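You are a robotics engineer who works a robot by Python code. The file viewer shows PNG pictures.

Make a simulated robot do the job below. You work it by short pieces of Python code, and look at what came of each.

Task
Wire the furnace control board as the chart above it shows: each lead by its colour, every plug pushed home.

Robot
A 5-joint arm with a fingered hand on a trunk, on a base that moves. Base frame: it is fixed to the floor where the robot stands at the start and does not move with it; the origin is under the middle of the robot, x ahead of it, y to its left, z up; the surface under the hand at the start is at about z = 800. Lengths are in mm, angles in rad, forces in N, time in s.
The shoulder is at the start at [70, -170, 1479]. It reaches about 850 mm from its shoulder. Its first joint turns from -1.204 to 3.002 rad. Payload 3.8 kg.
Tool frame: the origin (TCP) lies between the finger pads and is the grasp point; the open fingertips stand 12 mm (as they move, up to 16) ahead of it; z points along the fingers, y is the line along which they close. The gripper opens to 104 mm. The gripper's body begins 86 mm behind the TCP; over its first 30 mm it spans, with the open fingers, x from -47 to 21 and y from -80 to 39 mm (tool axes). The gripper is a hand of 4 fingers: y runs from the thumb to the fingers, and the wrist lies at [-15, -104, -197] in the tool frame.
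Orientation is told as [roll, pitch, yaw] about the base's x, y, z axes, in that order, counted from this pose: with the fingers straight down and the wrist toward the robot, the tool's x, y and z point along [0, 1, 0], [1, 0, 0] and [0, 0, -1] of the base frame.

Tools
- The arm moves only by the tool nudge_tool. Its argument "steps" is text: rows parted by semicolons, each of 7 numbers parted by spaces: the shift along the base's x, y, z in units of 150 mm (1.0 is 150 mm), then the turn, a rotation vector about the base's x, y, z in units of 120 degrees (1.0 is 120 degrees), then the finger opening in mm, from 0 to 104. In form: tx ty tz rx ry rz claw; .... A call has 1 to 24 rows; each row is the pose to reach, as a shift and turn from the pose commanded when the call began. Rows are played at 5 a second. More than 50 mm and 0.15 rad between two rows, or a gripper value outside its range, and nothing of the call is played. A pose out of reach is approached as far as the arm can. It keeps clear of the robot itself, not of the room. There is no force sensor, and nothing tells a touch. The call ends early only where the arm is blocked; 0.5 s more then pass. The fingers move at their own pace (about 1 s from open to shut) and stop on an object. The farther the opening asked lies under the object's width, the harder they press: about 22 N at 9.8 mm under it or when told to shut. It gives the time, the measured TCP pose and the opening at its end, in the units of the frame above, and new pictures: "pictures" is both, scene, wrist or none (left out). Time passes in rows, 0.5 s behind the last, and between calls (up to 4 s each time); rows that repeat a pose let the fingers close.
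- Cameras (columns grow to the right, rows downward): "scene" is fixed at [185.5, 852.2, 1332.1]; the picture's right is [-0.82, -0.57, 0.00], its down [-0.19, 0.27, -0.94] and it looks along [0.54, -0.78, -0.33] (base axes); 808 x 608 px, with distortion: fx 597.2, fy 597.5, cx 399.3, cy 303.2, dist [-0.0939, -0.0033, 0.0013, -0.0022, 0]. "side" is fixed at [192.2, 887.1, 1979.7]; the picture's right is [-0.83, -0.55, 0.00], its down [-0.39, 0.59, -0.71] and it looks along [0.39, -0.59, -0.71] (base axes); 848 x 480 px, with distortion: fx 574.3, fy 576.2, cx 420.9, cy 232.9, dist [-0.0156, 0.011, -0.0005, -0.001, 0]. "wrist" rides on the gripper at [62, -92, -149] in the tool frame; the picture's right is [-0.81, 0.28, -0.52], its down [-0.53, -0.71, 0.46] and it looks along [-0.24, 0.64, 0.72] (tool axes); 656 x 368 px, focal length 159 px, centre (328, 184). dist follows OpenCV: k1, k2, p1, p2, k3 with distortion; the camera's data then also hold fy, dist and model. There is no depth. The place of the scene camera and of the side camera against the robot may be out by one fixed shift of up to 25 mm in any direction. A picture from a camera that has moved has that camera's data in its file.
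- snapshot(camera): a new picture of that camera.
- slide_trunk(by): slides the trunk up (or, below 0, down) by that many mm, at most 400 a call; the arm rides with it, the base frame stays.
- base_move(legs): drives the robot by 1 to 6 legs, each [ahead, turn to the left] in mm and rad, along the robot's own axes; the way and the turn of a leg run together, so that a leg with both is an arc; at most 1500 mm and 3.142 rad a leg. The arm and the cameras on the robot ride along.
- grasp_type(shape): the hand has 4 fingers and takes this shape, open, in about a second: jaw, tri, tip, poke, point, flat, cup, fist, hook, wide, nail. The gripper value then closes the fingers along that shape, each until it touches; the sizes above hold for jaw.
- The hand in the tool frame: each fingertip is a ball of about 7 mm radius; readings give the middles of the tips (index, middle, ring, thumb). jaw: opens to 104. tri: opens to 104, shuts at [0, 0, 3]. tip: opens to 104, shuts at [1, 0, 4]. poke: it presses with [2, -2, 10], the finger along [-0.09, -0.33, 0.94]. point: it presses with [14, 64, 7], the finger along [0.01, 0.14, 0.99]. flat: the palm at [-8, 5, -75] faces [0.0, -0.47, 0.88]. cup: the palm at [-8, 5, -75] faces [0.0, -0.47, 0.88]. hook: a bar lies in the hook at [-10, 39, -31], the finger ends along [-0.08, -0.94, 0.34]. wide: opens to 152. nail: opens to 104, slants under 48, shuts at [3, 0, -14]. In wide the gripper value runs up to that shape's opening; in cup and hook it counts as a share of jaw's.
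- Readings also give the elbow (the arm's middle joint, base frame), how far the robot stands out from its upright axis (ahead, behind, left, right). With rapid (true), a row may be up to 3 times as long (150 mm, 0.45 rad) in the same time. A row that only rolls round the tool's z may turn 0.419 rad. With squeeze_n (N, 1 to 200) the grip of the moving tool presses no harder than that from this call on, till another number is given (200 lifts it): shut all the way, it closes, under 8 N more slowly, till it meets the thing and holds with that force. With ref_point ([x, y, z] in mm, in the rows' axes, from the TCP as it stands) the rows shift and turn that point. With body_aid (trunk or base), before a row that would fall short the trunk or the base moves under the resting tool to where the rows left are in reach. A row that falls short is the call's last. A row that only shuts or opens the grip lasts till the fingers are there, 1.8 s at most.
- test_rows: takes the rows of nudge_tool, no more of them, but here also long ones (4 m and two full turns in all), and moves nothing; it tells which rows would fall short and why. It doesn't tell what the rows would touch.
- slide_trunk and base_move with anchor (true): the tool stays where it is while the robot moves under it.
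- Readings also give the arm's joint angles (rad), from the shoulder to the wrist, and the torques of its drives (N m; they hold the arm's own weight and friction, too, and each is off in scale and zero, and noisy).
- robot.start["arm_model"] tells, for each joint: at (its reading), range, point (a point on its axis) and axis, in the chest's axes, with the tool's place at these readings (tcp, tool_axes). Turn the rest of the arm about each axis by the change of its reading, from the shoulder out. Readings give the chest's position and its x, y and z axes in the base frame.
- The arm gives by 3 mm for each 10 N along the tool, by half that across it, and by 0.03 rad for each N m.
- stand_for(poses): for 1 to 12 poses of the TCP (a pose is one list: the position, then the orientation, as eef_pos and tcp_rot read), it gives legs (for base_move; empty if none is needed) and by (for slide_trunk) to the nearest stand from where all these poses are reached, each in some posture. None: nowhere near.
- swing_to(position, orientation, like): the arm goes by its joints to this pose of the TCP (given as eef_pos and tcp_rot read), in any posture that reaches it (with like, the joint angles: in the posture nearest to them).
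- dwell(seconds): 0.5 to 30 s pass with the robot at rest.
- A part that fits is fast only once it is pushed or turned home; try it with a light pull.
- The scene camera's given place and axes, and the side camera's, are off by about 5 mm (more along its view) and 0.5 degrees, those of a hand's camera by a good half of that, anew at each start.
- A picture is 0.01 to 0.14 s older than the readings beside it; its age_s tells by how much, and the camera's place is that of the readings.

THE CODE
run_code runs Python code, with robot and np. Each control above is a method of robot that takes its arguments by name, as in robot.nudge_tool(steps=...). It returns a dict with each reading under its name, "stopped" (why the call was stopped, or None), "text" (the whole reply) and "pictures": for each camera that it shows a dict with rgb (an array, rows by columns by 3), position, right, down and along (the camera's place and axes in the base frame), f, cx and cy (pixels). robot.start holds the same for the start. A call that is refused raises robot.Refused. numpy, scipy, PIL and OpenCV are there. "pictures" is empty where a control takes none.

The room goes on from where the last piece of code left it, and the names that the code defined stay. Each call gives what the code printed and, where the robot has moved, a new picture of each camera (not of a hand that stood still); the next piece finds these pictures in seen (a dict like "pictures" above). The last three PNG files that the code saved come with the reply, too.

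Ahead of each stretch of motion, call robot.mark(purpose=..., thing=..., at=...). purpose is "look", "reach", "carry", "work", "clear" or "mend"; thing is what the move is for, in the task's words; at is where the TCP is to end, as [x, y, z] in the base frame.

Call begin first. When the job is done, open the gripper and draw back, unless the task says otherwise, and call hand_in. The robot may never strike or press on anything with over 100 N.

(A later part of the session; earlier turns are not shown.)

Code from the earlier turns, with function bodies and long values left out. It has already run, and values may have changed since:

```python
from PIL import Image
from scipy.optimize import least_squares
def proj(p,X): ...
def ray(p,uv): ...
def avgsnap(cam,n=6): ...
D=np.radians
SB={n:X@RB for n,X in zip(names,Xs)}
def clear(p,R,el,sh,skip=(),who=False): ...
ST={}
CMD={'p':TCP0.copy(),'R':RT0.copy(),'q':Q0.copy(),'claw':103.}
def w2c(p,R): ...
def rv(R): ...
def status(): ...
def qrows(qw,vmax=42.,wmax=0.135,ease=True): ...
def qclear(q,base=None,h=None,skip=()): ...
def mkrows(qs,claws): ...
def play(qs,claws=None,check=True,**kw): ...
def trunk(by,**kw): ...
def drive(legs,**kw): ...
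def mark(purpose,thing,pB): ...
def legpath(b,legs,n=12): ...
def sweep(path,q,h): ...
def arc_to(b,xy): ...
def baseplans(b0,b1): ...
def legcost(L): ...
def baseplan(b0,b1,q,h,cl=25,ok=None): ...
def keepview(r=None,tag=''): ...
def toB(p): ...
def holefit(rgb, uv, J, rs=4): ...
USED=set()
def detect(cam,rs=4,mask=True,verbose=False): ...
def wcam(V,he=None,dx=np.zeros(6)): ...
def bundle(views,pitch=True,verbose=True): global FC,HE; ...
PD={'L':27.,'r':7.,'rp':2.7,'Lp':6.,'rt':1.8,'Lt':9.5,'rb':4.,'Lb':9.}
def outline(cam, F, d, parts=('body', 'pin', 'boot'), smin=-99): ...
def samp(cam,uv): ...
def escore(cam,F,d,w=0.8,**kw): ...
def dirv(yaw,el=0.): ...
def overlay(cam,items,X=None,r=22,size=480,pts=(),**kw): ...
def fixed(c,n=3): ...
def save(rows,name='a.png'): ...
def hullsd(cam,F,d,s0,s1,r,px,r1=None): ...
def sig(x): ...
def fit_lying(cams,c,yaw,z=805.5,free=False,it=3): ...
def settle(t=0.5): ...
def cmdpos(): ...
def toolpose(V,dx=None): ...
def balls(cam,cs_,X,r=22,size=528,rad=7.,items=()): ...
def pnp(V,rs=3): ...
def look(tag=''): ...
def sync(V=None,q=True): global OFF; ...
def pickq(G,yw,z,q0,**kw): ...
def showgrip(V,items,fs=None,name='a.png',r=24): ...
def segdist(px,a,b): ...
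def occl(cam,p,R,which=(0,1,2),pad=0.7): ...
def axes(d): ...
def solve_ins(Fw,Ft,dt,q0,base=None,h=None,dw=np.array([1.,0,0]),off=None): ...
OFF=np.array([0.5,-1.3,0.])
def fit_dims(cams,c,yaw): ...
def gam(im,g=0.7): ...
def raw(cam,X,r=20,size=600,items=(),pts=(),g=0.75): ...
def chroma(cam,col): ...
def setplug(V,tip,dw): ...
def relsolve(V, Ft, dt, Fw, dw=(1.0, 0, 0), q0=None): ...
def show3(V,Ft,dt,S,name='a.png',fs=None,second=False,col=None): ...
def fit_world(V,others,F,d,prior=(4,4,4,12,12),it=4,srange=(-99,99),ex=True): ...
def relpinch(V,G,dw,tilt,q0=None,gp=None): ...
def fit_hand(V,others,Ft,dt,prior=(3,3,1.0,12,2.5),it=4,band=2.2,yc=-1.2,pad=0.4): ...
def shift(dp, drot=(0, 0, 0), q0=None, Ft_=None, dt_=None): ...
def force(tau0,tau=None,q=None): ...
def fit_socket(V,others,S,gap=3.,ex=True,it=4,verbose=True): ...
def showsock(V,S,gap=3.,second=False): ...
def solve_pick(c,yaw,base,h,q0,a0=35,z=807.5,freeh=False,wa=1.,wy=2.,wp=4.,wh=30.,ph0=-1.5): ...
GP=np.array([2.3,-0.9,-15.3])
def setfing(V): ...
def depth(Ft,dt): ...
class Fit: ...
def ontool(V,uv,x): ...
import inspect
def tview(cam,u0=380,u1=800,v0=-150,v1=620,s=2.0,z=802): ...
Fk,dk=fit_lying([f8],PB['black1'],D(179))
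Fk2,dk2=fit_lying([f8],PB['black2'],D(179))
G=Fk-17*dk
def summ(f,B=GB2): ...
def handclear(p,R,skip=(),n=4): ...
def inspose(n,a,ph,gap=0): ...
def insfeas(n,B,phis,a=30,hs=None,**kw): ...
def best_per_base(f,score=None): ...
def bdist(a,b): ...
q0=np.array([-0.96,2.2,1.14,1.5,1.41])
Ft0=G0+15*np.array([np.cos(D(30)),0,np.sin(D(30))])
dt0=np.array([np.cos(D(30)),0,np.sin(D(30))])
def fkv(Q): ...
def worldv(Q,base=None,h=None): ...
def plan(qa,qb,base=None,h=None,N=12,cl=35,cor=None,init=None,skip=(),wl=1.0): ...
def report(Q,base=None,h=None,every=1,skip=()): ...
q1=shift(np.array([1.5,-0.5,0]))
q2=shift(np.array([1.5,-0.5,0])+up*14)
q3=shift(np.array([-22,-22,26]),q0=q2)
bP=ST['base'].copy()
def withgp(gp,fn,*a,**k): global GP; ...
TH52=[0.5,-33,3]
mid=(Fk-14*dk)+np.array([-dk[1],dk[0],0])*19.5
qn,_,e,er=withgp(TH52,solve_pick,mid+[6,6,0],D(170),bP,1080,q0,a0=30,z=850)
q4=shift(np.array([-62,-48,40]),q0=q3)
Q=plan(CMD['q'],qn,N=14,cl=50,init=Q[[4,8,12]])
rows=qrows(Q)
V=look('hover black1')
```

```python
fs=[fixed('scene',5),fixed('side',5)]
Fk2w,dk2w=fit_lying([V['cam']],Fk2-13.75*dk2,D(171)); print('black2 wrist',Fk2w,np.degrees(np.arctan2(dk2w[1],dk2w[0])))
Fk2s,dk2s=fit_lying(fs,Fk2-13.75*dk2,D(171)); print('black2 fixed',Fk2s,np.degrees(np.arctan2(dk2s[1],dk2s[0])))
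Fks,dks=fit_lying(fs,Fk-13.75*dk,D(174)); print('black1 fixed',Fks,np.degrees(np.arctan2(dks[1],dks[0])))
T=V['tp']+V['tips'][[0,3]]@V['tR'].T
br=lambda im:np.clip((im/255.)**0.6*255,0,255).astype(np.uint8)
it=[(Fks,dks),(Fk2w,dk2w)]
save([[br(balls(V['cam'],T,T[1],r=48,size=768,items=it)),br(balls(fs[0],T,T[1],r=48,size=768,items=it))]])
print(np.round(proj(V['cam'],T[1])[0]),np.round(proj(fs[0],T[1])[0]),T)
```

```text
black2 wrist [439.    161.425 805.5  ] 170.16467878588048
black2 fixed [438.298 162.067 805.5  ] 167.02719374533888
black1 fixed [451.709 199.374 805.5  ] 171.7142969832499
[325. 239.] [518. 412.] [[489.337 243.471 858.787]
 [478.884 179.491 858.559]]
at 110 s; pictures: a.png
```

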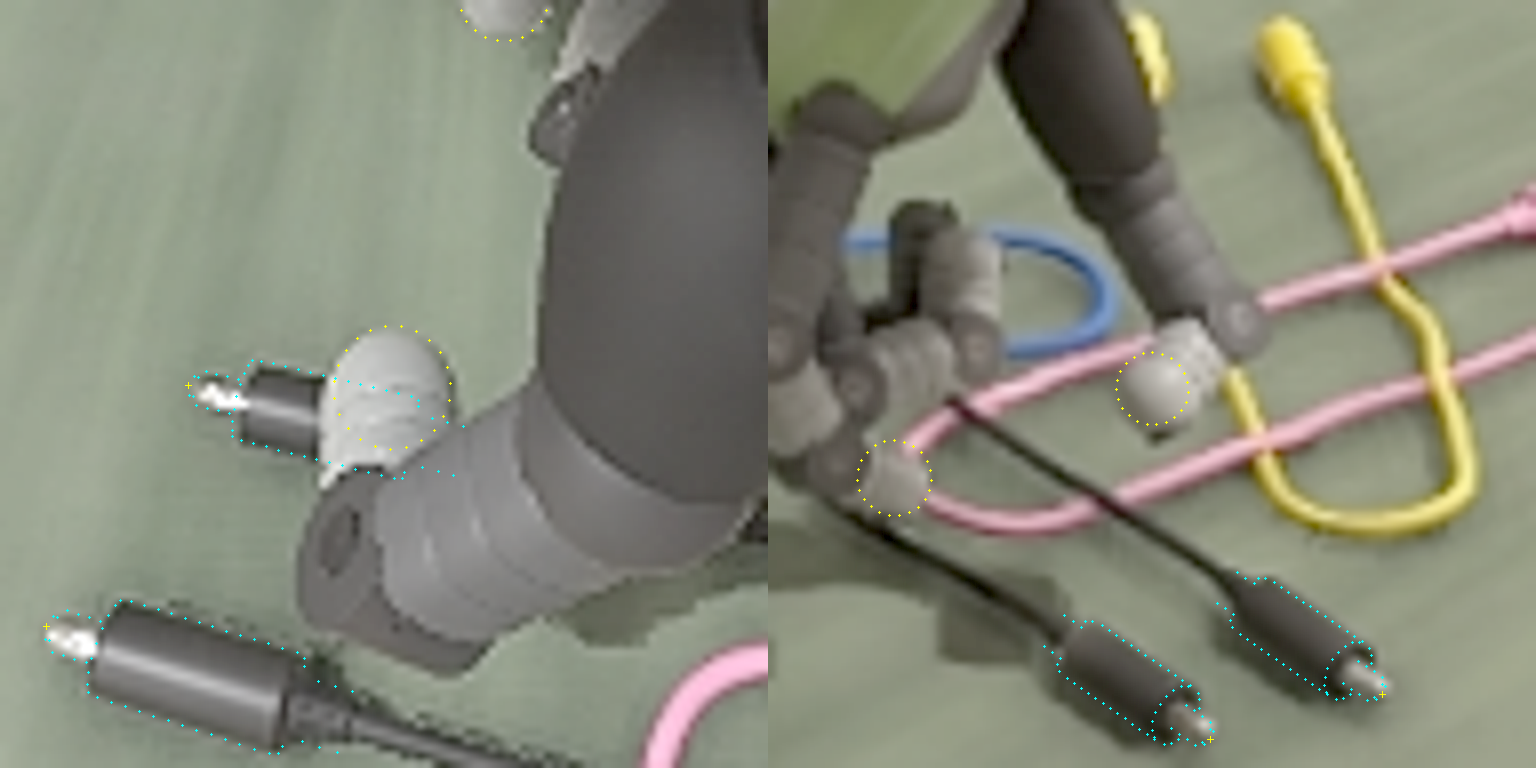

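```python
def tri2(obs):
    A=np.zeros((3,3));b=np.zeros(3)
    for c,uv in obs:
        d=ray(c,uv)[0]; d=d/np.linalg.norm(d); P=np.eye(3)-np.outer(d,d); A+=P; b+=P@c['position']
    X=np.linalg.solve(A,b); return X,[round(float(np.linalg.norm(proj(c,X)[0]-uv)),1) for c,uv in obs]
X,r_=tri2([(V['cam'],(277+340/8-.5,191+535/8-.5)),(fs[0],(470+472/8-.5,364+320/8-.5))]); print(X,r_,V['tR'].T@(X-V['tp']))
```

```text
[475.341 158.436 867.711] [0.8, 0.4] [  5.186 -53.577 -20.977]
at 110 s; pictures: none, as the robot has not moved
```

```python
sync(V)
Fk,dk=(Fk+Fks)/2,dirv(D(172.5),0); Fk2,dk2=Fk2w,dk2w
nrm=np.array([dk[1],-dk[0],0]); c1=Fk-15*dk; gapw=(c1-Fk2)@nrm/ (1) ; print('gap',gapw, ((c1-(Fk2-24*dk2))@nrm))
mid=c1-nrm*19.3
THW=[0,-58.7,2.3]
def thq(P,z,yw,q0,a0=31,ph0=-6): 
    q,e,er=withgp(THW,pickq,np.r_[P[:2],0],D(yw),z,q0,a0=a0,ph0=ph0); print(q.round(2),e,er,qclear(q)[0]); return q
qa=thq(mid,832,170,CMD['q']); qb=thq(mid,810.0,170,qa); qc=thq(mid+nrm*31,810.0,168,qb); qd_=thq(mid+nrm*28,826,168,qc)
G1=c1+nrm*25.5-2*dk
qe,e,er=pickq(G1,D(167),838,qd_,a0=31); print(qe.round(2),e,er)
for q in (qb,qc):
    p,R,*_=worldv(q[None]); print('index tip',(p[0]+OFF+R[0]@[0,57,3]).round(1))
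Image.fromarray(gam(tview(fs[0],400,620,120,420,3.0),0.8)).save('a.png')
```

```text
gap 38.95611168113217 39.93405791435239
[-1.02  2.02  0.96  1.67  1.36] [30.9  0.  -6. ] 0.0 (46.2, 5, 'table')
[-1.03  2.    1.    1.58  1.31] [28.1  0.1 -5.9] 0.0 (24.7, 5, 'table')
[-0.97  2.01  1.11  1.49  1.38] [28.5  0.  -5.9] 0.0 (24.6, 5, 'table')
[-0.96  2.02  1.07  1.55  1.42] [30.6  0.  -6. ] 0.0 (40.3, 5, 'table')
[-1.08  2.02  0.93  1.66  1.41] [34.8  0.1 -1.7] 0.0
index tip [484.3 291.4 821.2]
index tip [492.4 321.3 821.3]
at 110 s; pictures: a.png
```

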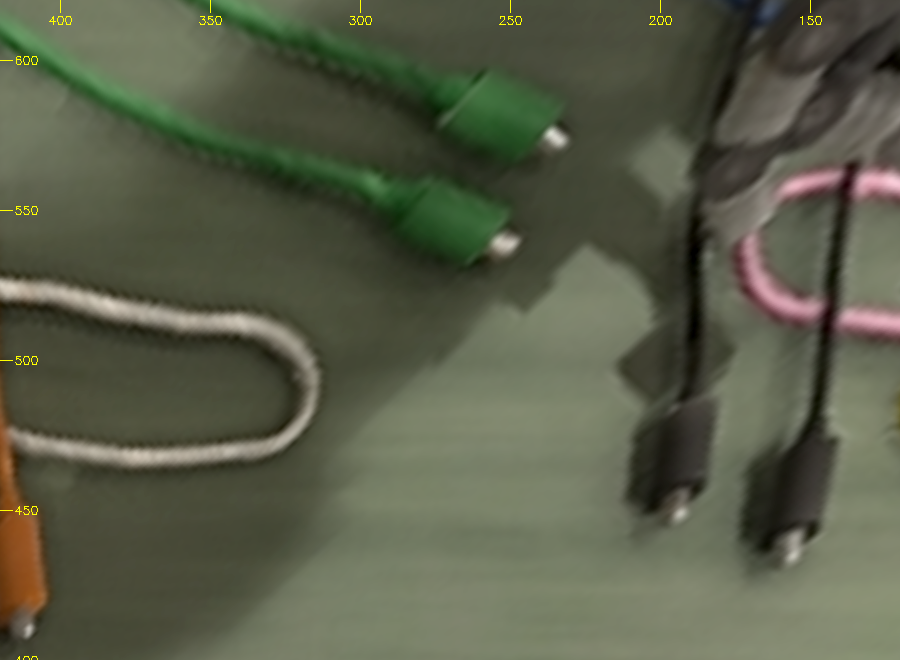

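```python
def lin(qa,qb,n,ease=False):
    s=np.linspace(0,1,n+1)[1:]
    if ease: s=s*s*(3-2*s)
    return list(qa+(qb-qa)*s[:,None])
rows=lin(CMD['q'],qa,4)+lin(qa,qb,3)+lin(qb,qc,4)+lin(qc,qd_,2)+lin(qd_,qe,4)
cl=[80,104,104,104]+[104]*9+[75,45,23,23]
mark('work','black lead, first plug: slide it clear of its twin',mid+nrm*90)
play(rows,cl)
def hoverfit(c,yaw,tag,usefixed=True,r=30,show=True):
    V=look(tag); setfing(V); fs=[fixed('scene',3),fixed('side',3)]
    c=np.array([c[0],c[1],805.5]); cams=[V['cam']]+(fs if usefixed else [])
    def g(x):
        d=dirv(yaw+x[2]/15,0); return np.array([c[0]+x[0],c[1]+x[1],805.5])+d*PD['L']/2,d
    x=np.zeros(3)
    for i in range(4):
        f_=[Fit(cm,*g(x),excl=occl(cm,V['tp'],V['tR'])) for cm in cams]
        x=least_squares(lambda x:np.r_[np.concatenate([f.res(*g(x)) for f in f_]),x*0.15],x+1e-3,loss='soft_l1',max_nfev=25).x
    F,d=g(x); print('plug front',F.round(1),'yaw %.1f'%np.degrees(np.arctan2(d[1],d[0])),'moved',x.round(1))
    if show: save([[raw(cm,F-12*d,r=rr,size=480,items=[(F,d)]) for cm,rr in zip([V['cam']]+fs,(r,20,14))]])
    return V,F,d
V,F1,d1=hoverfit(c1+nrm*25.5+1.25*dk,D(167),'hover black1 b')
```

```text
t 113.5 stop None | tcp [466.4 226.1 823.1] meas-cmd [-0.9  1.2 -0.9] [-0.001 -0.     0.005] open 33.5 | base [  3.4 595.7  17.1] h 1076.9 | q [-1.091  2.026  0.932  1.656  1.405] dq [-0.007  0.003 -0.    -0.002 -0.007]
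view 2 holes rms 0.07 dx [-0.361 -0.899 -0.112 -0.     0.     0.001] tcp [465.8 224.9 822.7] vs reading [-0.6 -1.2 -0.4]
plug front [457.6 224.1 805.5] yaw 169.1 moved [ 1.7 -0.9  0.6]
at 114 s; pictures: scene, wrist, side, a.png
```

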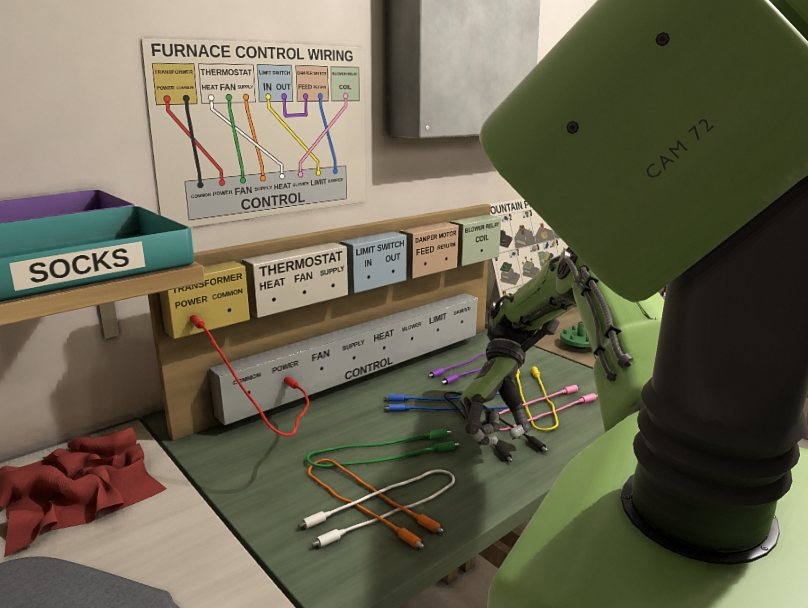

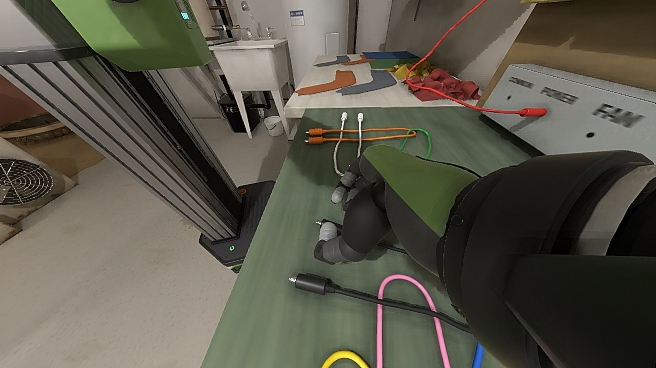

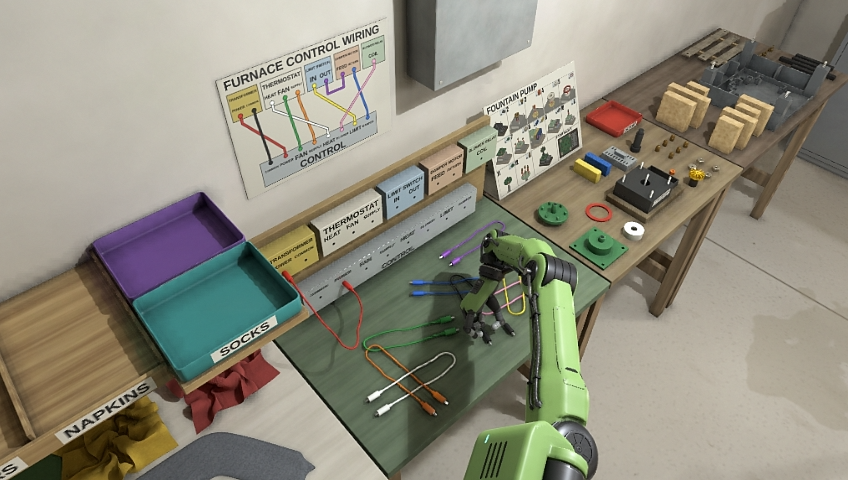

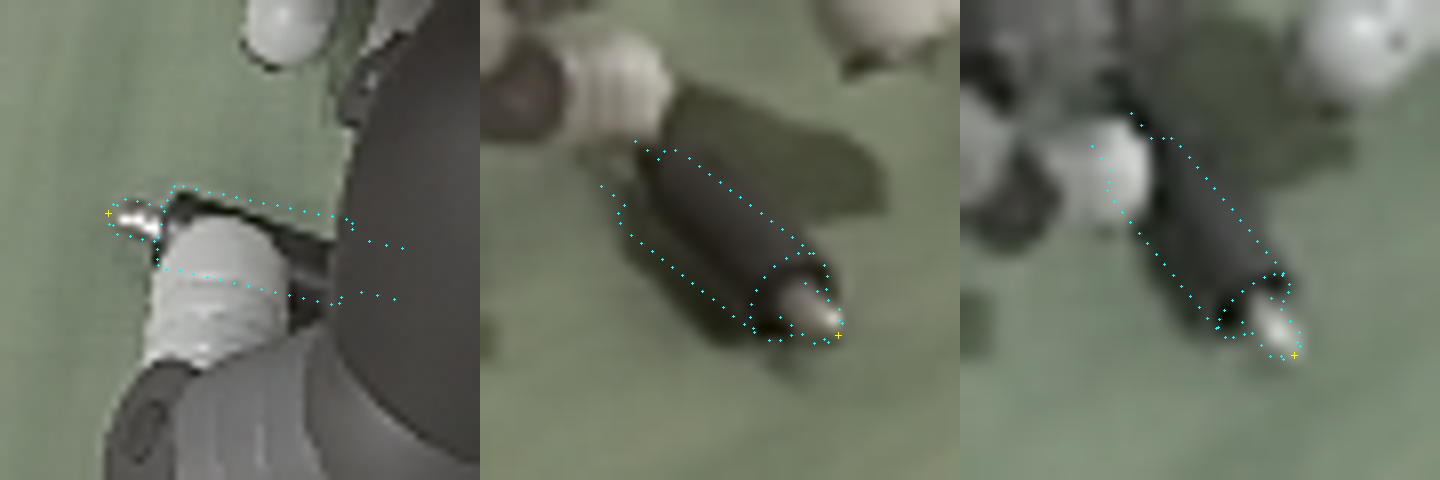

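```python
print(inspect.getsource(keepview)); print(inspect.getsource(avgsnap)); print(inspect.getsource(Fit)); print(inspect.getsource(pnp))
V,F1,d1=hoverfit(F1-13.75*d1+[0,-1.5,0],D(160),'hover black1 c'); print(V['tips'][[0,3]])
```

```text
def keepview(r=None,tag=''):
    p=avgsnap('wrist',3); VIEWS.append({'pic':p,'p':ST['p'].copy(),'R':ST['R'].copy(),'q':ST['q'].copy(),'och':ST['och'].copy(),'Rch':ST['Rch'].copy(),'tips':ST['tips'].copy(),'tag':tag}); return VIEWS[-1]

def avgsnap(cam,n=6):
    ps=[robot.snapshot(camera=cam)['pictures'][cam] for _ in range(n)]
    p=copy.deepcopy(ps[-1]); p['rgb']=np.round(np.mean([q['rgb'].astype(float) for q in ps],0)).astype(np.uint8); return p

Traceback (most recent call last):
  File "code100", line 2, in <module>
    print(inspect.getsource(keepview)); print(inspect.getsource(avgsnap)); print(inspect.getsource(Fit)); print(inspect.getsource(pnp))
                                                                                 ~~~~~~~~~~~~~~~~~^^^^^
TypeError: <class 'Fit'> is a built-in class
at 114 s; pictures: none, as the robot has not moved
```

```python
V,F1,d1=hoverfit(F1-13.75*d1+[0,-1.5,0],D(160),'hover black1 c'); print(V['tips'][[0,3]])
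print([k for k in robot.snapshot(camera='wrist').keys()])
```

```text
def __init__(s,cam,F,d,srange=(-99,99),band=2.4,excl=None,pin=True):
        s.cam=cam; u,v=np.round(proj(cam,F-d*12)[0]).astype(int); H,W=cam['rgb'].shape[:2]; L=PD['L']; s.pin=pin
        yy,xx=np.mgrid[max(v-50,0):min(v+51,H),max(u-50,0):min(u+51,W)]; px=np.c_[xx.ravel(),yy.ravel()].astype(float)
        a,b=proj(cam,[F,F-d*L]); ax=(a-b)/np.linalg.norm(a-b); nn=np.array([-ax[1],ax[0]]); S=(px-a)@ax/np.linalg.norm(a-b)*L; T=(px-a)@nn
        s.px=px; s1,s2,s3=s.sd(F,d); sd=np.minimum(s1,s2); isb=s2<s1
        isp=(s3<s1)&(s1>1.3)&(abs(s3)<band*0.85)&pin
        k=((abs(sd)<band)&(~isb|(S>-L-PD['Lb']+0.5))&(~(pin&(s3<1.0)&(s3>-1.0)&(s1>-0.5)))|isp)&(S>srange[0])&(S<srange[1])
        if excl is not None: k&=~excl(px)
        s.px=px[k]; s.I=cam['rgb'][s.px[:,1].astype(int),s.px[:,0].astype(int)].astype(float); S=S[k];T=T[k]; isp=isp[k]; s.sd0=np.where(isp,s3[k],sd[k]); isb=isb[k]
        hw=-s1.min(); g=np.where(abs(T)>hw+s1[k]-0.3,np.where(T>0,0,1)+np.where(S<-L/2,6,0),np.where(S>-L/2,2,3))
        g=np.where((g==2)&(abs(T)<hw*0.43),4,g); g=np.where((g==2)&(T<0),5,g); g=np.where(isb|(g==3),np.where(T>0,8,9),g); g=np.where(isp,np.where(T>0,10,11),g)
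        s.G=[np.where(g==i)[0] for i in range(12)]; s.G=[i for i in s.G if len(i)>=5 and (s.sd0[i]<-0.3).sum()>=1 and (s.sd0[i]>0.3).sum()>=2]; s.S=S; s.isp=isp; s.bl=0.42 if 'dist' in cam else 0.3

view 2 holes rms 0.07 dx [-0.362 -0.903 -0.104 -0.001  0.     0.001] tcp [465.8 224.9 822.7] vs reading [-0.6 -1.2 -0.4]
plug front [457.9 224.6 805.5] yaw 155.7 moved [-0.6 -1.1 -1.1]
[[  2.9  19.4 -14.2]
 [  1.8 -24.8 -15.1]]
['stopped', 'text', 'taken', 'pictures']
at 114 s; pictures: a.png
```

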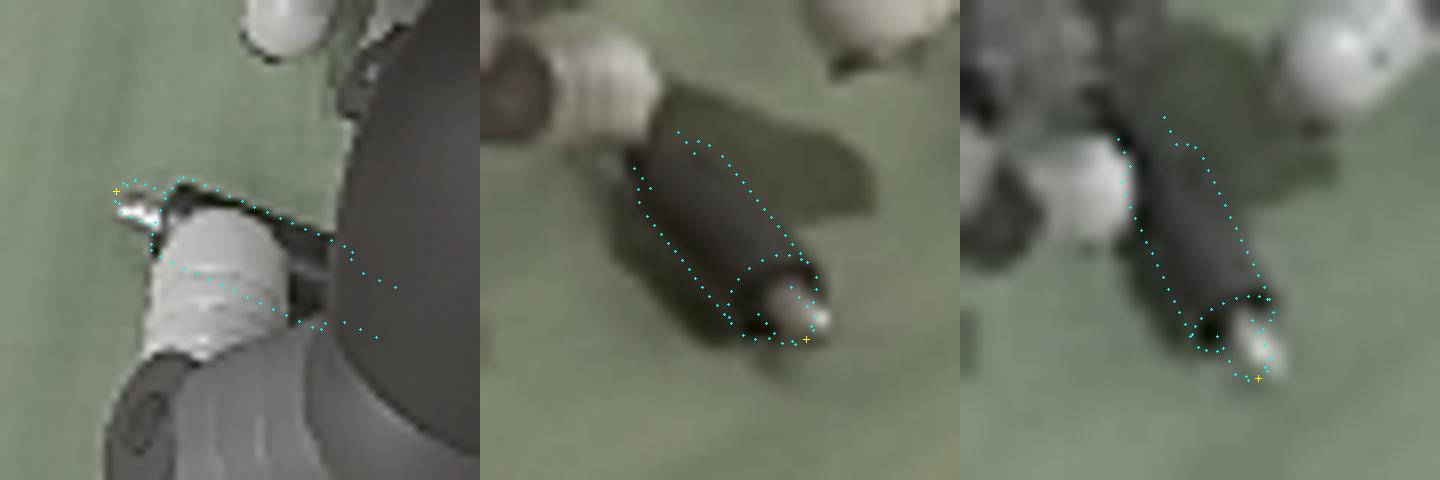

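```python
def pinch(V,F,d,name,s=17,a0=29.5,zc=806.5,lift=26,ph0=-1.5,dosync=True):
    if dosync: sync(V)
    yw=np.arctan2(d[1],d[0]); G=F-s*d
    qm,e,er=pickq(G,yw,zc+12,CMD['q'],a0=a0,ph0=ph0); qb,e,er=pickq(G,yw,zc,qm,a0=a0,ph0=ph0); print('pick',qb.round(2),e,er,qclear(qb)); assert er<0.3 and abs(e[1])<5 and 26.5<e[0]<33.5 and abs(e[2]-ph0)<2.5
    mark('reach',name,G)
    play(lin(CMD['q'],qm,2)+lin(qm,qb,2)+[qb],23 if CMD['claw']>23 else None,squeeze_n=5); zt=(ST['p']+ST['tips'][[0,3]]@ST['R'].T)[:,2]+(V['tp']-V['p'])[2]; print('tips z',zt.round(1))
    play([qb],0,squeeze_n=5); print('tips',ST['tips'][[0,3]].tolist())
    ql,e2,er=pickq(G,yw+D(e[1]),zc+lift,qb,a0=e[0],ph0=e[2],wa=2,wy=1,wp=1)
    mark('carry',name,G+[0,0,lift]); play(lin(qb,ql,int(np.ceil(lift/8))),squeeze_n=5)
    return G
F1=np.array([457.6,223.5,805.5]); d1=dirv(D(162.5),0)
pinch(V,F1,d1,'black lead, first plug')
V=look('lifted black1'); setfing(V); fs=[fixed('scene'),fixed('side')]
Ft,dt=fit_hand(V,fs,Ft0+2*dt0,dt0,prior=(3,3,1.5,12,6)); print(depth(Ft,dt))
showgrip(V,[(V['tp']+V['tR']@Ft,V['tR']@dt)],fs[:1])
```

```text
pick [-1.07  1.96  1.    1.49  1.39] [29.8  0.  -1.5] 0.0 ((0.5, 15, 'table'), 291)
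t 115.0 stop None | tcp [469.8 221.3 794.5] meas-cmd [0.2 0.  2.6] [ 0.001  0.006 -0.005] open 23.7 | base [  3.  596.   17.1] h 1077.1 | q [-1.065  1.962  0.997  1.499  1.4  ] dq [ 0.002 -0.001 -0.001  0.005  0.008]
tips z [808.4 809.1]
t 115.7 stop None | tcp [469.7 221.4 794.5] meas-cmd [ 1.4 -0.4  1.1] [-0.001  0.003 -0.004] open 14.3 | base [  1.8 596.6  17.1] h 1078.6 | q [-1.065  1.962  0.997  1.497  1.4  ] dq [ 0.002 -0.001 -0.001  0.003  0.008]
tips [[3.5, 13.1, -12.6], [3.2, -15.1, -15.1]]
t 117.3 stop None | tcp [470.9 222.4 816.1] meas-cmd [-0.   1.   0.1] [-0.     0.004 -0.006] open 7.9 | base [  2.7 596.   17.1] h 1077.2 | q [-1.021  1.953  0.969  1.58   1.408] dq [ 0.003 -0.003  0.003 -0.002  0.007]
view 2 holes rms 0.02 dx [-0.059 -0.243 -0.301 -0.001  0.001  0.   ] tcp [470.2 221.6 816.3] vs reading [-0.7 -0.8  0.2]
in hand: moved [-2.6 -0.8  0.2 -0.9 -2.4] sd [0.2 0.3 0.2 1.1 0.9] | s=-15 pt [  0.9  -0.8 -11.5] tilt 29.1 skew -2.4
pinch at s=-14.7, plug axis 3.3 mm beyond the tips
at 117 s; pictures: scene, wrist, side, a.png
```

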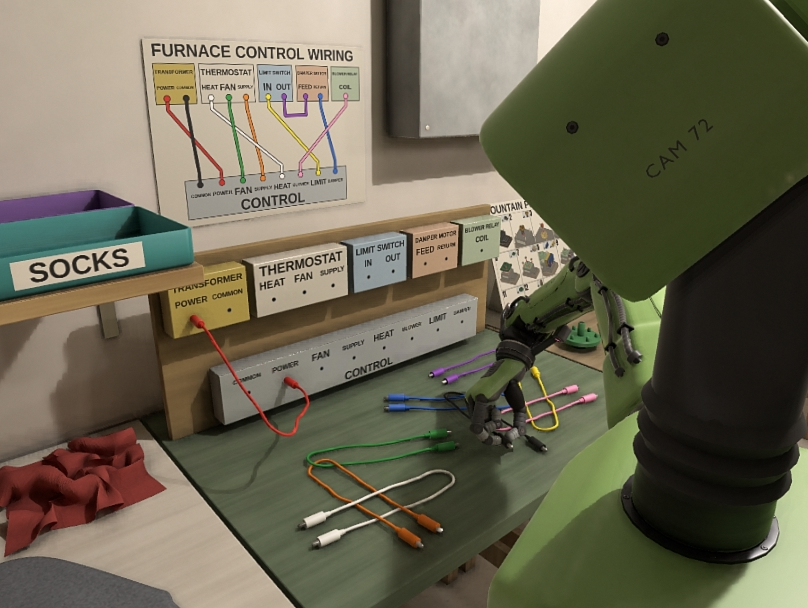

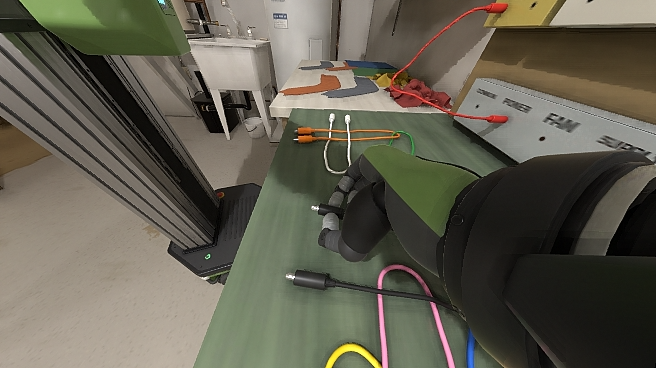

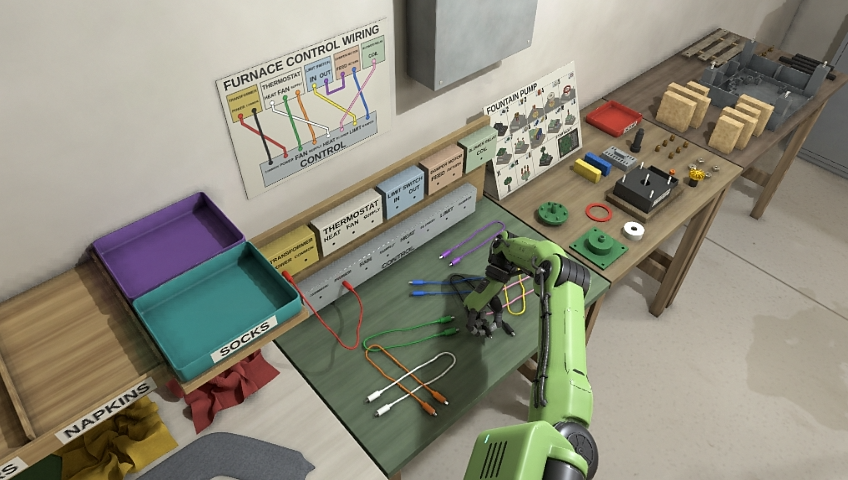

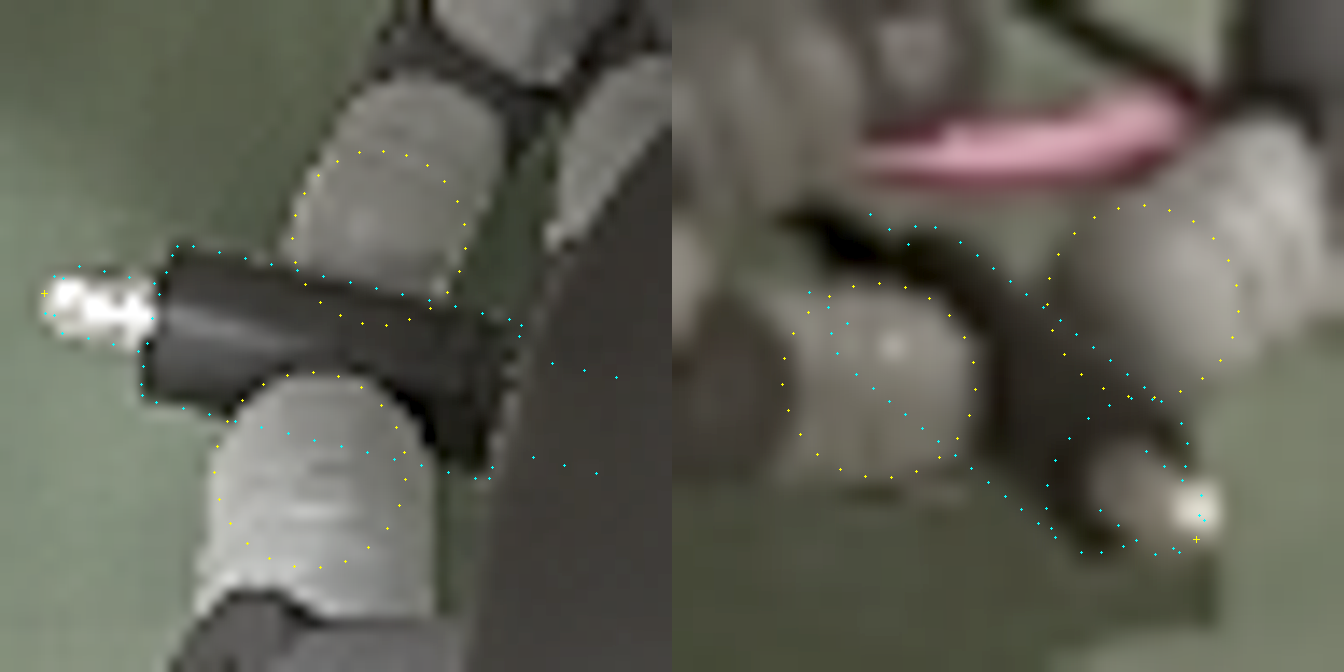

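```python
sync(V)
Ax=np.array([640,122,802.])
for yw,el in ((20,40),(40,40),(60,35),(0,50),(40,60)):
    qp,ph,er=solve_ins(np.array([765,135,1075.]),Ft,dt,np.array([0.3,0.9,1.4,-0.5,1.9]),dw=dirv(D(yw),D(el))); print(yw,el,qp.round(2),ph,er,qclear(qp),qclear(qp,h=1300))
```

```text
20 40 [ 0.55  1.1   1.49 -1.01  2.06] -13.6 0.0 ((44.2, 0, 'upper'), 276) ((103.0, 0, 'ebox'), 276)
40 40 [ 0.34  1.25  1.43 -0.62  2.21] -23.3 0.0 ((37.0, 0, 'upper'), 295) ((95.7, 0, 'ebox'), 295)
60 35 [ 0.28  1.3   1.25 -0.16  2.17] -36.0 0.0 ((29.4, 0, 'upper'), 299) ((88.7, 0, 'ebox'), 299)
0 50 [ 0.6   1.04  1.48 -1.11  2.3 ] 2.8 0.0 ((46.8, 0, 'upper'), 269) ((106.1, 0, 'ebox'), 269)
40 60 [ 0.27  1.27  1.32 -0.31  2.66] -7.2 0.0 ((29.5, 0, 'upper'), 297) ((88.5, 0, 'ebox'), 297)
at 117 s; pictures: none, as the robot has not moved
```

```python
qp,ph,er=solve_ins(np.array([768,135,1078.]),Ft,dt,np.array([0.3,0.9,1.4,-0.5,1.9]),dw=dirv(D(25),D(45)))
def cor(p,R,s):
    tail=p+R@(Ft-30*dt); dist=np.linalg.norm(tail-Ax,axis=1)
    return np.r_[np.maximum(dist-(215+60*s**2),0)/3,np.maximum(np.minimum(830+s*500,900)-tail[:,2],0)/3]
Q=plan(CMD['q'],qp,N=12,cl=45,cor=cor); rows=qrows(Q,vmax=30,wmax=0.125); report(rows,every=3)
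```

```text
0 [-0.98  1.95  0.96  1.55  1.42] tcp [486. 222. 825.] yaw 161 el -2 elbow [ 328.  190. 1123.] cl 33 self 291
3 [-0.77  1.93  0.96  1.36  1.51] tcp [562. 217. 870.] yaw 149 el -16 elbow [ 312.  181. 1142.] cl 77 self 292
6 [-0.59  1.85  0.98  1.08  1.62] tcp [624. 194. 902.] yaw 129 el -23 elbow [ 289.  166. 1139.] cl 104 self 299
9 [-0.44  1.75  1.03  0.77  1.73] tcp [673. 166. 920.] yaw 106 el -23 elbow [ 269.  152. 1121.] cl 98 self 306
12 [-0.31  1.66  1.1   0.43  1.83] tcp [710. 135. 939.] yaw 85 el -16 elbow [ 255.  143. 1097.] cl 67 self 310
15 [-0.17  1.56  1.17  0.09  1.93] tcp [735. 104. 960.] yaw 66 el -5 elbow [ 247.  139. 1069.] cl 49 self 312
18 [-0.01  1.46  1.25 -0.24  2.02] tcp [749.  82. 986.] yaw 51 el 9 elbow [ 247.  141. 1039.] cl 44 self 310
21 [ 0.2   1.33  1.35 -0.55  2.1 ] tcp [ 757.   85. 1022.] yaw 37 el 26 elbow [ 260.  153. 1005.] cl 45 self 302
24 [ 0.44  1.17  1.45 -0.82  2.17] tcp [ 768.  122. 1058.] yaw 24 el 43 elbow [292. 181. 969.] cl 41 self 285
rows 26 min clear 33.0 self 281 marg 0.17
at 117 s; pictures: none, as the robot has not moved
```

```python
def cor(p,R,s):
    tail=p+R@(Ft-30*dt); dist=np.linalg.norm(tail-Ax,axis=1)
    return np.r_[np.maximum(dist-(220+50*s**2),0)/2,np.maximum(np.minimum(175+s*150,215)-dist,0)/2]
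Q=plan(CMD['q'],qp,N=12,cl=45,cor=cor); rows=qrows(Q,vmax=32,wmax=0.13); report(rows,every=3)
```

```text
0 [-0.97  1.96  1.01  1.54  1.43] tcp [480. 236. 822.] yaw 163 el -0 elbow [ 329.  191. 1125.] cl 30 self 291
3 [-0.73  1.95  1.22  1.26  1.55] tcp [539. 297. 858.] yaw 155 el -10 elbow [ 314.  186. 1152.] cl 63 self 289
6 [-0.53  1.89  1.37  0.87  1.67] tcp [609. 321. 893.] yaw 136 el -18 elbow [ 290.  170. 1155.] cl 94 self 295
9 [-0.4   1.8   1.44  0.51  1.77] tcp [666. 307. 918.] yaw 113 el -19 elbow [ 271.  155. 1136.] cl 101 self 303
12 [-0.28  1.69  1.51  0.16  1.86] tcp [708. 278. 944.] yaw 92 el -13 elbow [ 257.  144. 1108.] cl 68 self 309
15 [-0.15  1.57  1.56 -0.17  1.95] tcp [734. 241. 972.] yaw 73 el -3 elbow [ 248.  139. 1074.] cl 50 self 312
18 [ 0.01  1.45  1.58 -0.45  2.03] tcp [ 748.  199. 1004.] yaw 57 el 11 elbow [ 247.  142. 1037.] cl 44 self 309
21 [ 0.21  1.32  1.55 -0.67  2.11] tcp [ 756.  157. 1037.] yaw 42 el 27 elbow [ 261.  154. 1000.] cl 44 self 301
24 [ 0.44  1.16  1.48 -0.84  2.17] tcp [ 767.  132. 1061.] yaw 25 el 43 elbow [292. 182. 968.] cl 41 self 284
rows 26 min clear 29.9 self 281 marg 0.18
at 117 s; pictures: none, as the robot has not moved
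```

```python
def cor(p,R,s):
    tail=p+R@(Ft-30*dt); dist=np.linalg.norm(tail-Ax,axis=1)
    return np.r_[np.maximum(dist-(220+50*s**2),0)/2,np.maximum(np.minimum(175+s*150,205)-dist,0)/2,np.maximum(tail[:,1]-(225-70*s),0)/3,np.maximum(100-tail[:,1],0)/3]
Q=plan(CMD['q'],qp,N=12,cl=45,cor=cor); rows=qrows(Q,vmax=32,wmax=0.13); report(rows,every=4)
p_,R_,*_=worldv(rows)
assert clear(*worldv(rows)[:4]).min()>20 and p_[:,1].max()<250
mark('carry','black lead: draw it out from under the blue lead',[768,135,1290])
play(rows,0,squeeze_n=12)
def bench(box=(400,800,-130,420),s=2.0,name='a.png'):
    fs=[fixed('scene',3),fixed('side',3)]; u0,u1,v0,v1=box; P=np.array([[u,v,z] for u in(u0,u1) for v in(v0,v1) for z in(800,900)]); o=[]
    for c in fs:
        uv=proj(c,P); lo=np.maximum(uv.min(0),0).astype(int); hi=np.minimum(uv.max(0),c['rgb'].shape[1::-1]).astype(int)
        im=Image.fromarray(gam(c['rgb'],0.8)).crop((*lo,*hi)); k=640/im.size[1]; o.append(np.array(im.resize((int(im.size[0]*k),640),Image.LANCZOS)))
    save([o],name); return fs
fs=bench((430,780,0,300))
```

```text
0 [-0.97  1.94  0.97  1.61  1.44] tcp [476. 226. 834.] yaw 162 el 1 elbow [ 325.  187. 1123.] cl 41 self 292
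4 [-0.57  1.87  0.91  1.61  1.64] tcp [535. 226. 945.] yaw 150 el -7 elbow [ 290.  168. 1144.] cl 145 self 297
8 [-0.35  1.78  0.96  1.16  1.83] tcp [628. 206. 983.] yaw 120 el -12 elbow [ 267.  153. 1134.] cl 132 self 304
12 [-0.24  1.68  1.09  0.6   1.98] tcp [704. 169. 986.] yaw 91 el -6 elbow [ 255.  144. 1107.] cl 71 self 310
16 [-0.12  1.54  1.24  0.01  2.09] tcp [743. 126. 981.] yaw 64 el 6 elbow [ 247.  139. 1065.] cl 43 self 312
20 [ 0.13  1.35  1.39 -0.52  2.16] tcp [ 756.  109. 1008.] yaw 41 el 25 elbow [ 254.  149. 1009.] cl 43 self 304
24 [ 0.48  1.14  1.46 -0.86  2.18] tcp [ 770.  131. 1064.] yaw 21 el 45 elbow [298. 188. 964.] cl 39 self 281
rows 25 min clear 38.9 self 281 marg 0.19
t 124.2 stop None | tcp [ 771.4  131.1 1063.9] meas-cmd [0.4 0.3 4.2] [-0.007 -0.003 -0.   ] open 6.7 | base [  3.9 596.   17.1] h 1073.3 | q [ 0.489  1.14   1.464 -0.857  2.173] dq [ 0.01   0.002  0.    -0.    -0.011]
at 124 s; pictures: scene, wrist, side, a.png
```

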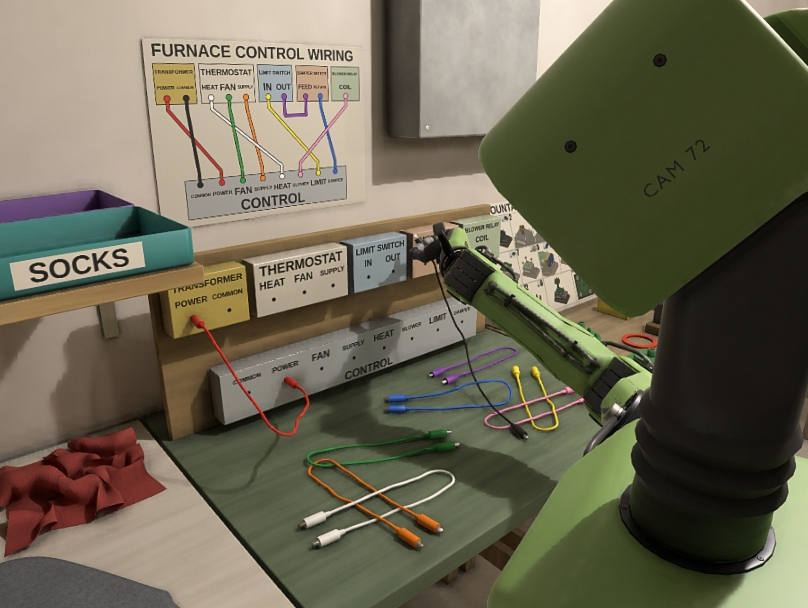

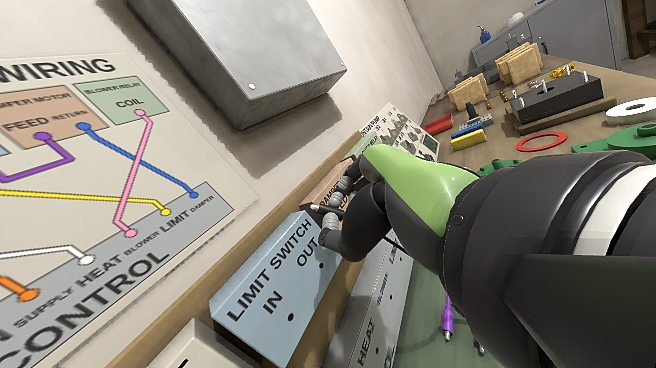

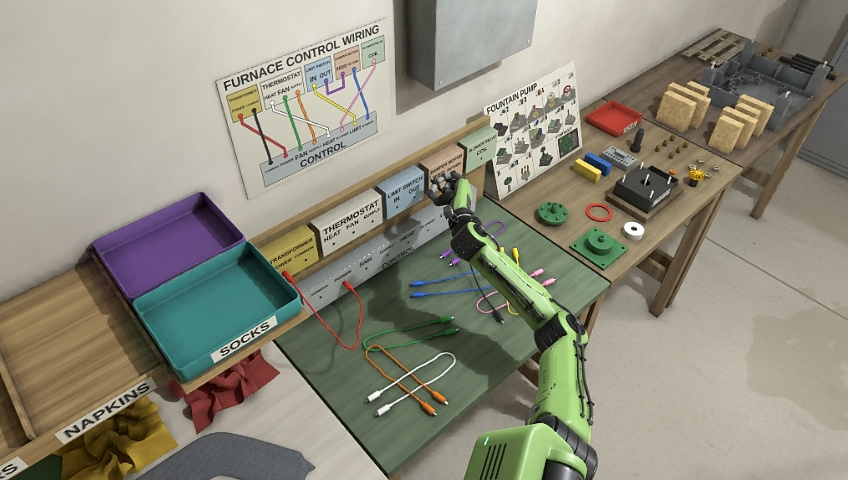

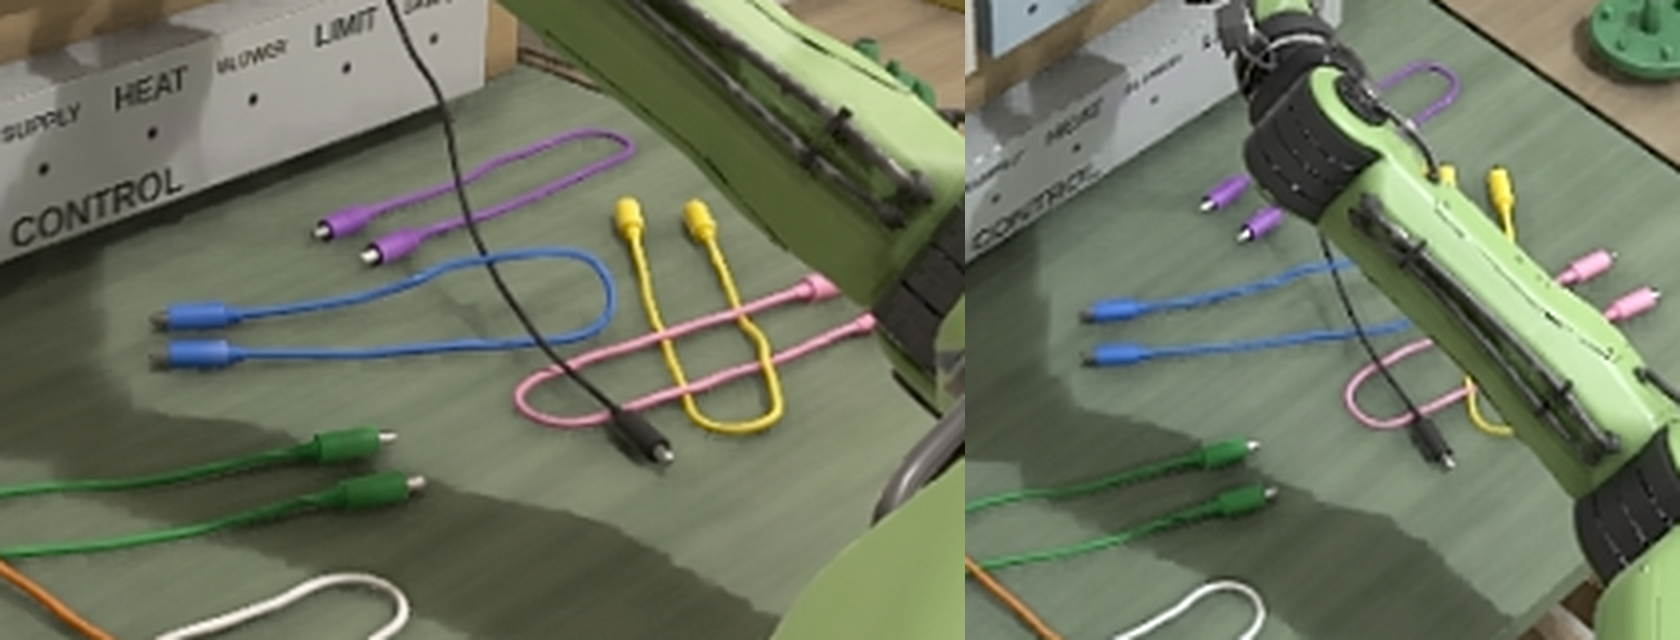

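```python
trunk(135)
fs=bench((430,780,0,300))
```

```text
t 126.3 stop None | tcp [ 771.5  129.5 1198.6] meas-cmd [ 0.2 -0.4  4.2] [-0.006 -0.003 -0.   ] open 6.7 | base [  4.3 595.3  17.1] h 1208.2 | q [ 0.489  1.138  1.463 -0.855  2.173] dq [ 0.01   0.    -0.001  0.002 -0.011]
at 126 s; pictures: scene, wrist, side, a.png
```

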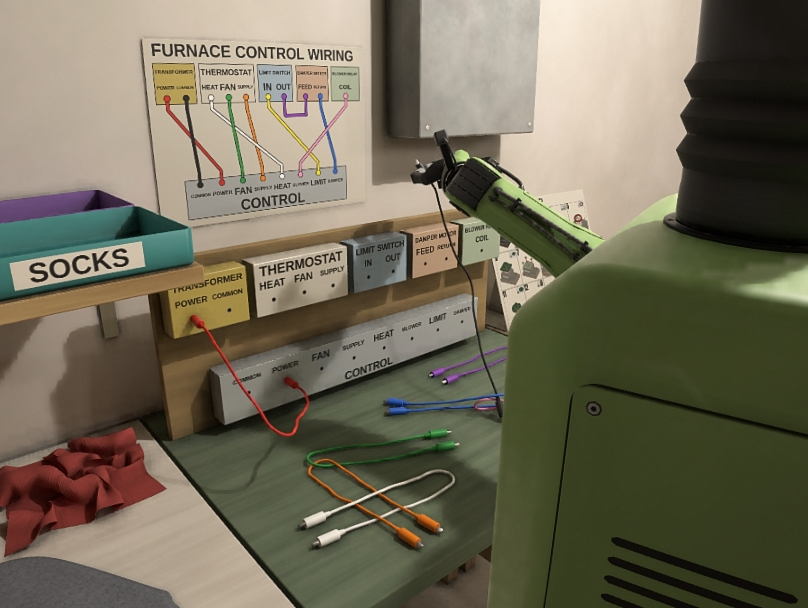

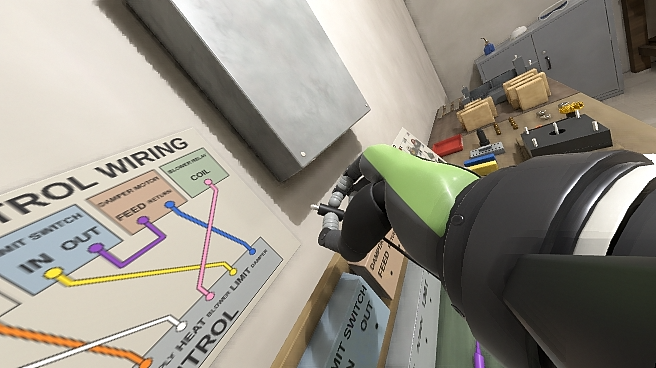

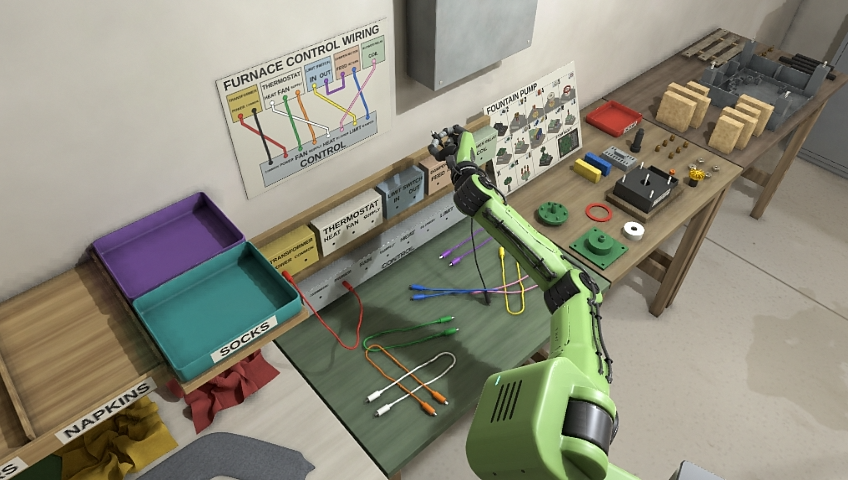

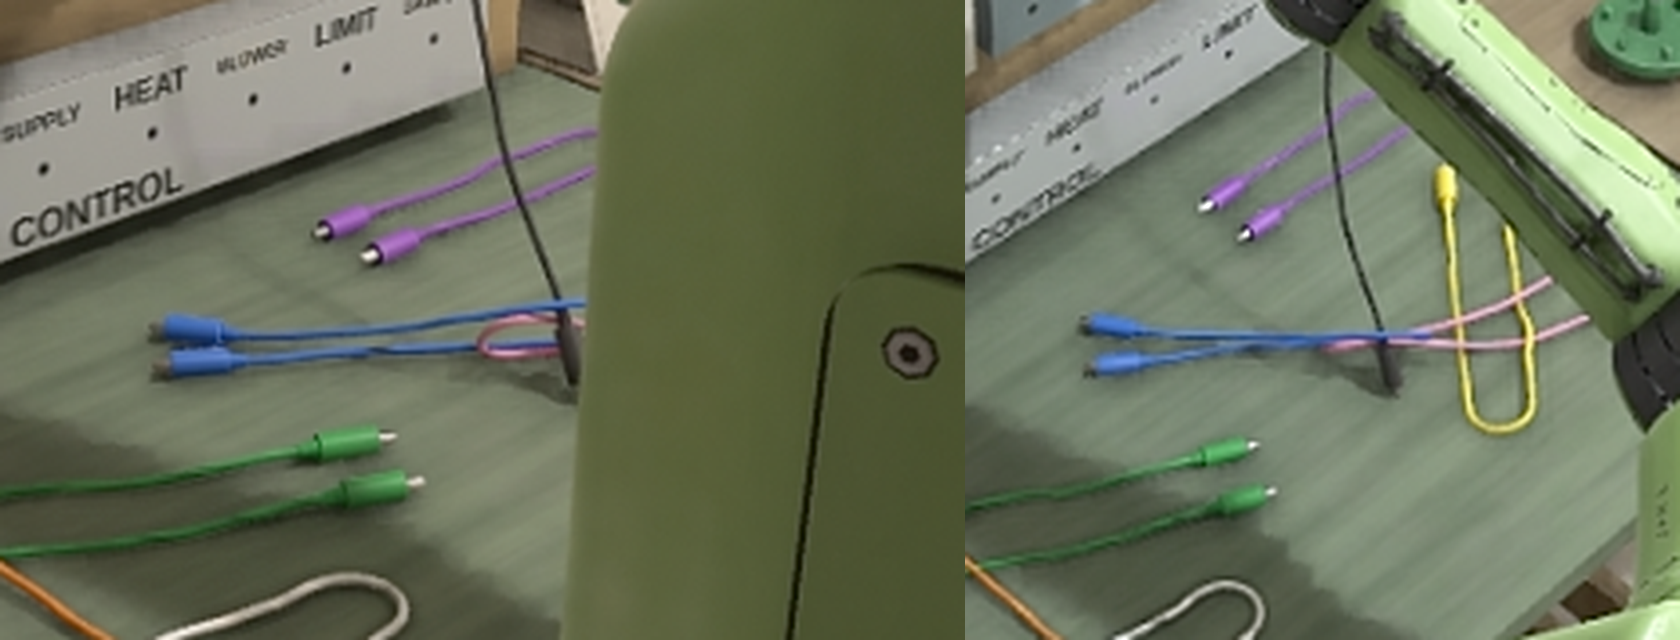

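```python
f_=fixed('side',10); s_=fixed('scene',8)
a=np.array(Image.fromarray(gam(f_['rgb'],0.8)).crop((455,265,535,320)).resize((960,660),Image.BICUBIC))
b=np.array(Image.fromarray(gam(s_['rgb'],0.8)).crop((455,375,515,430)).resize((720,660),Image.BICUBIC))
save([[a,b]])
```

```text
at 126 s; pictures: a.png
```

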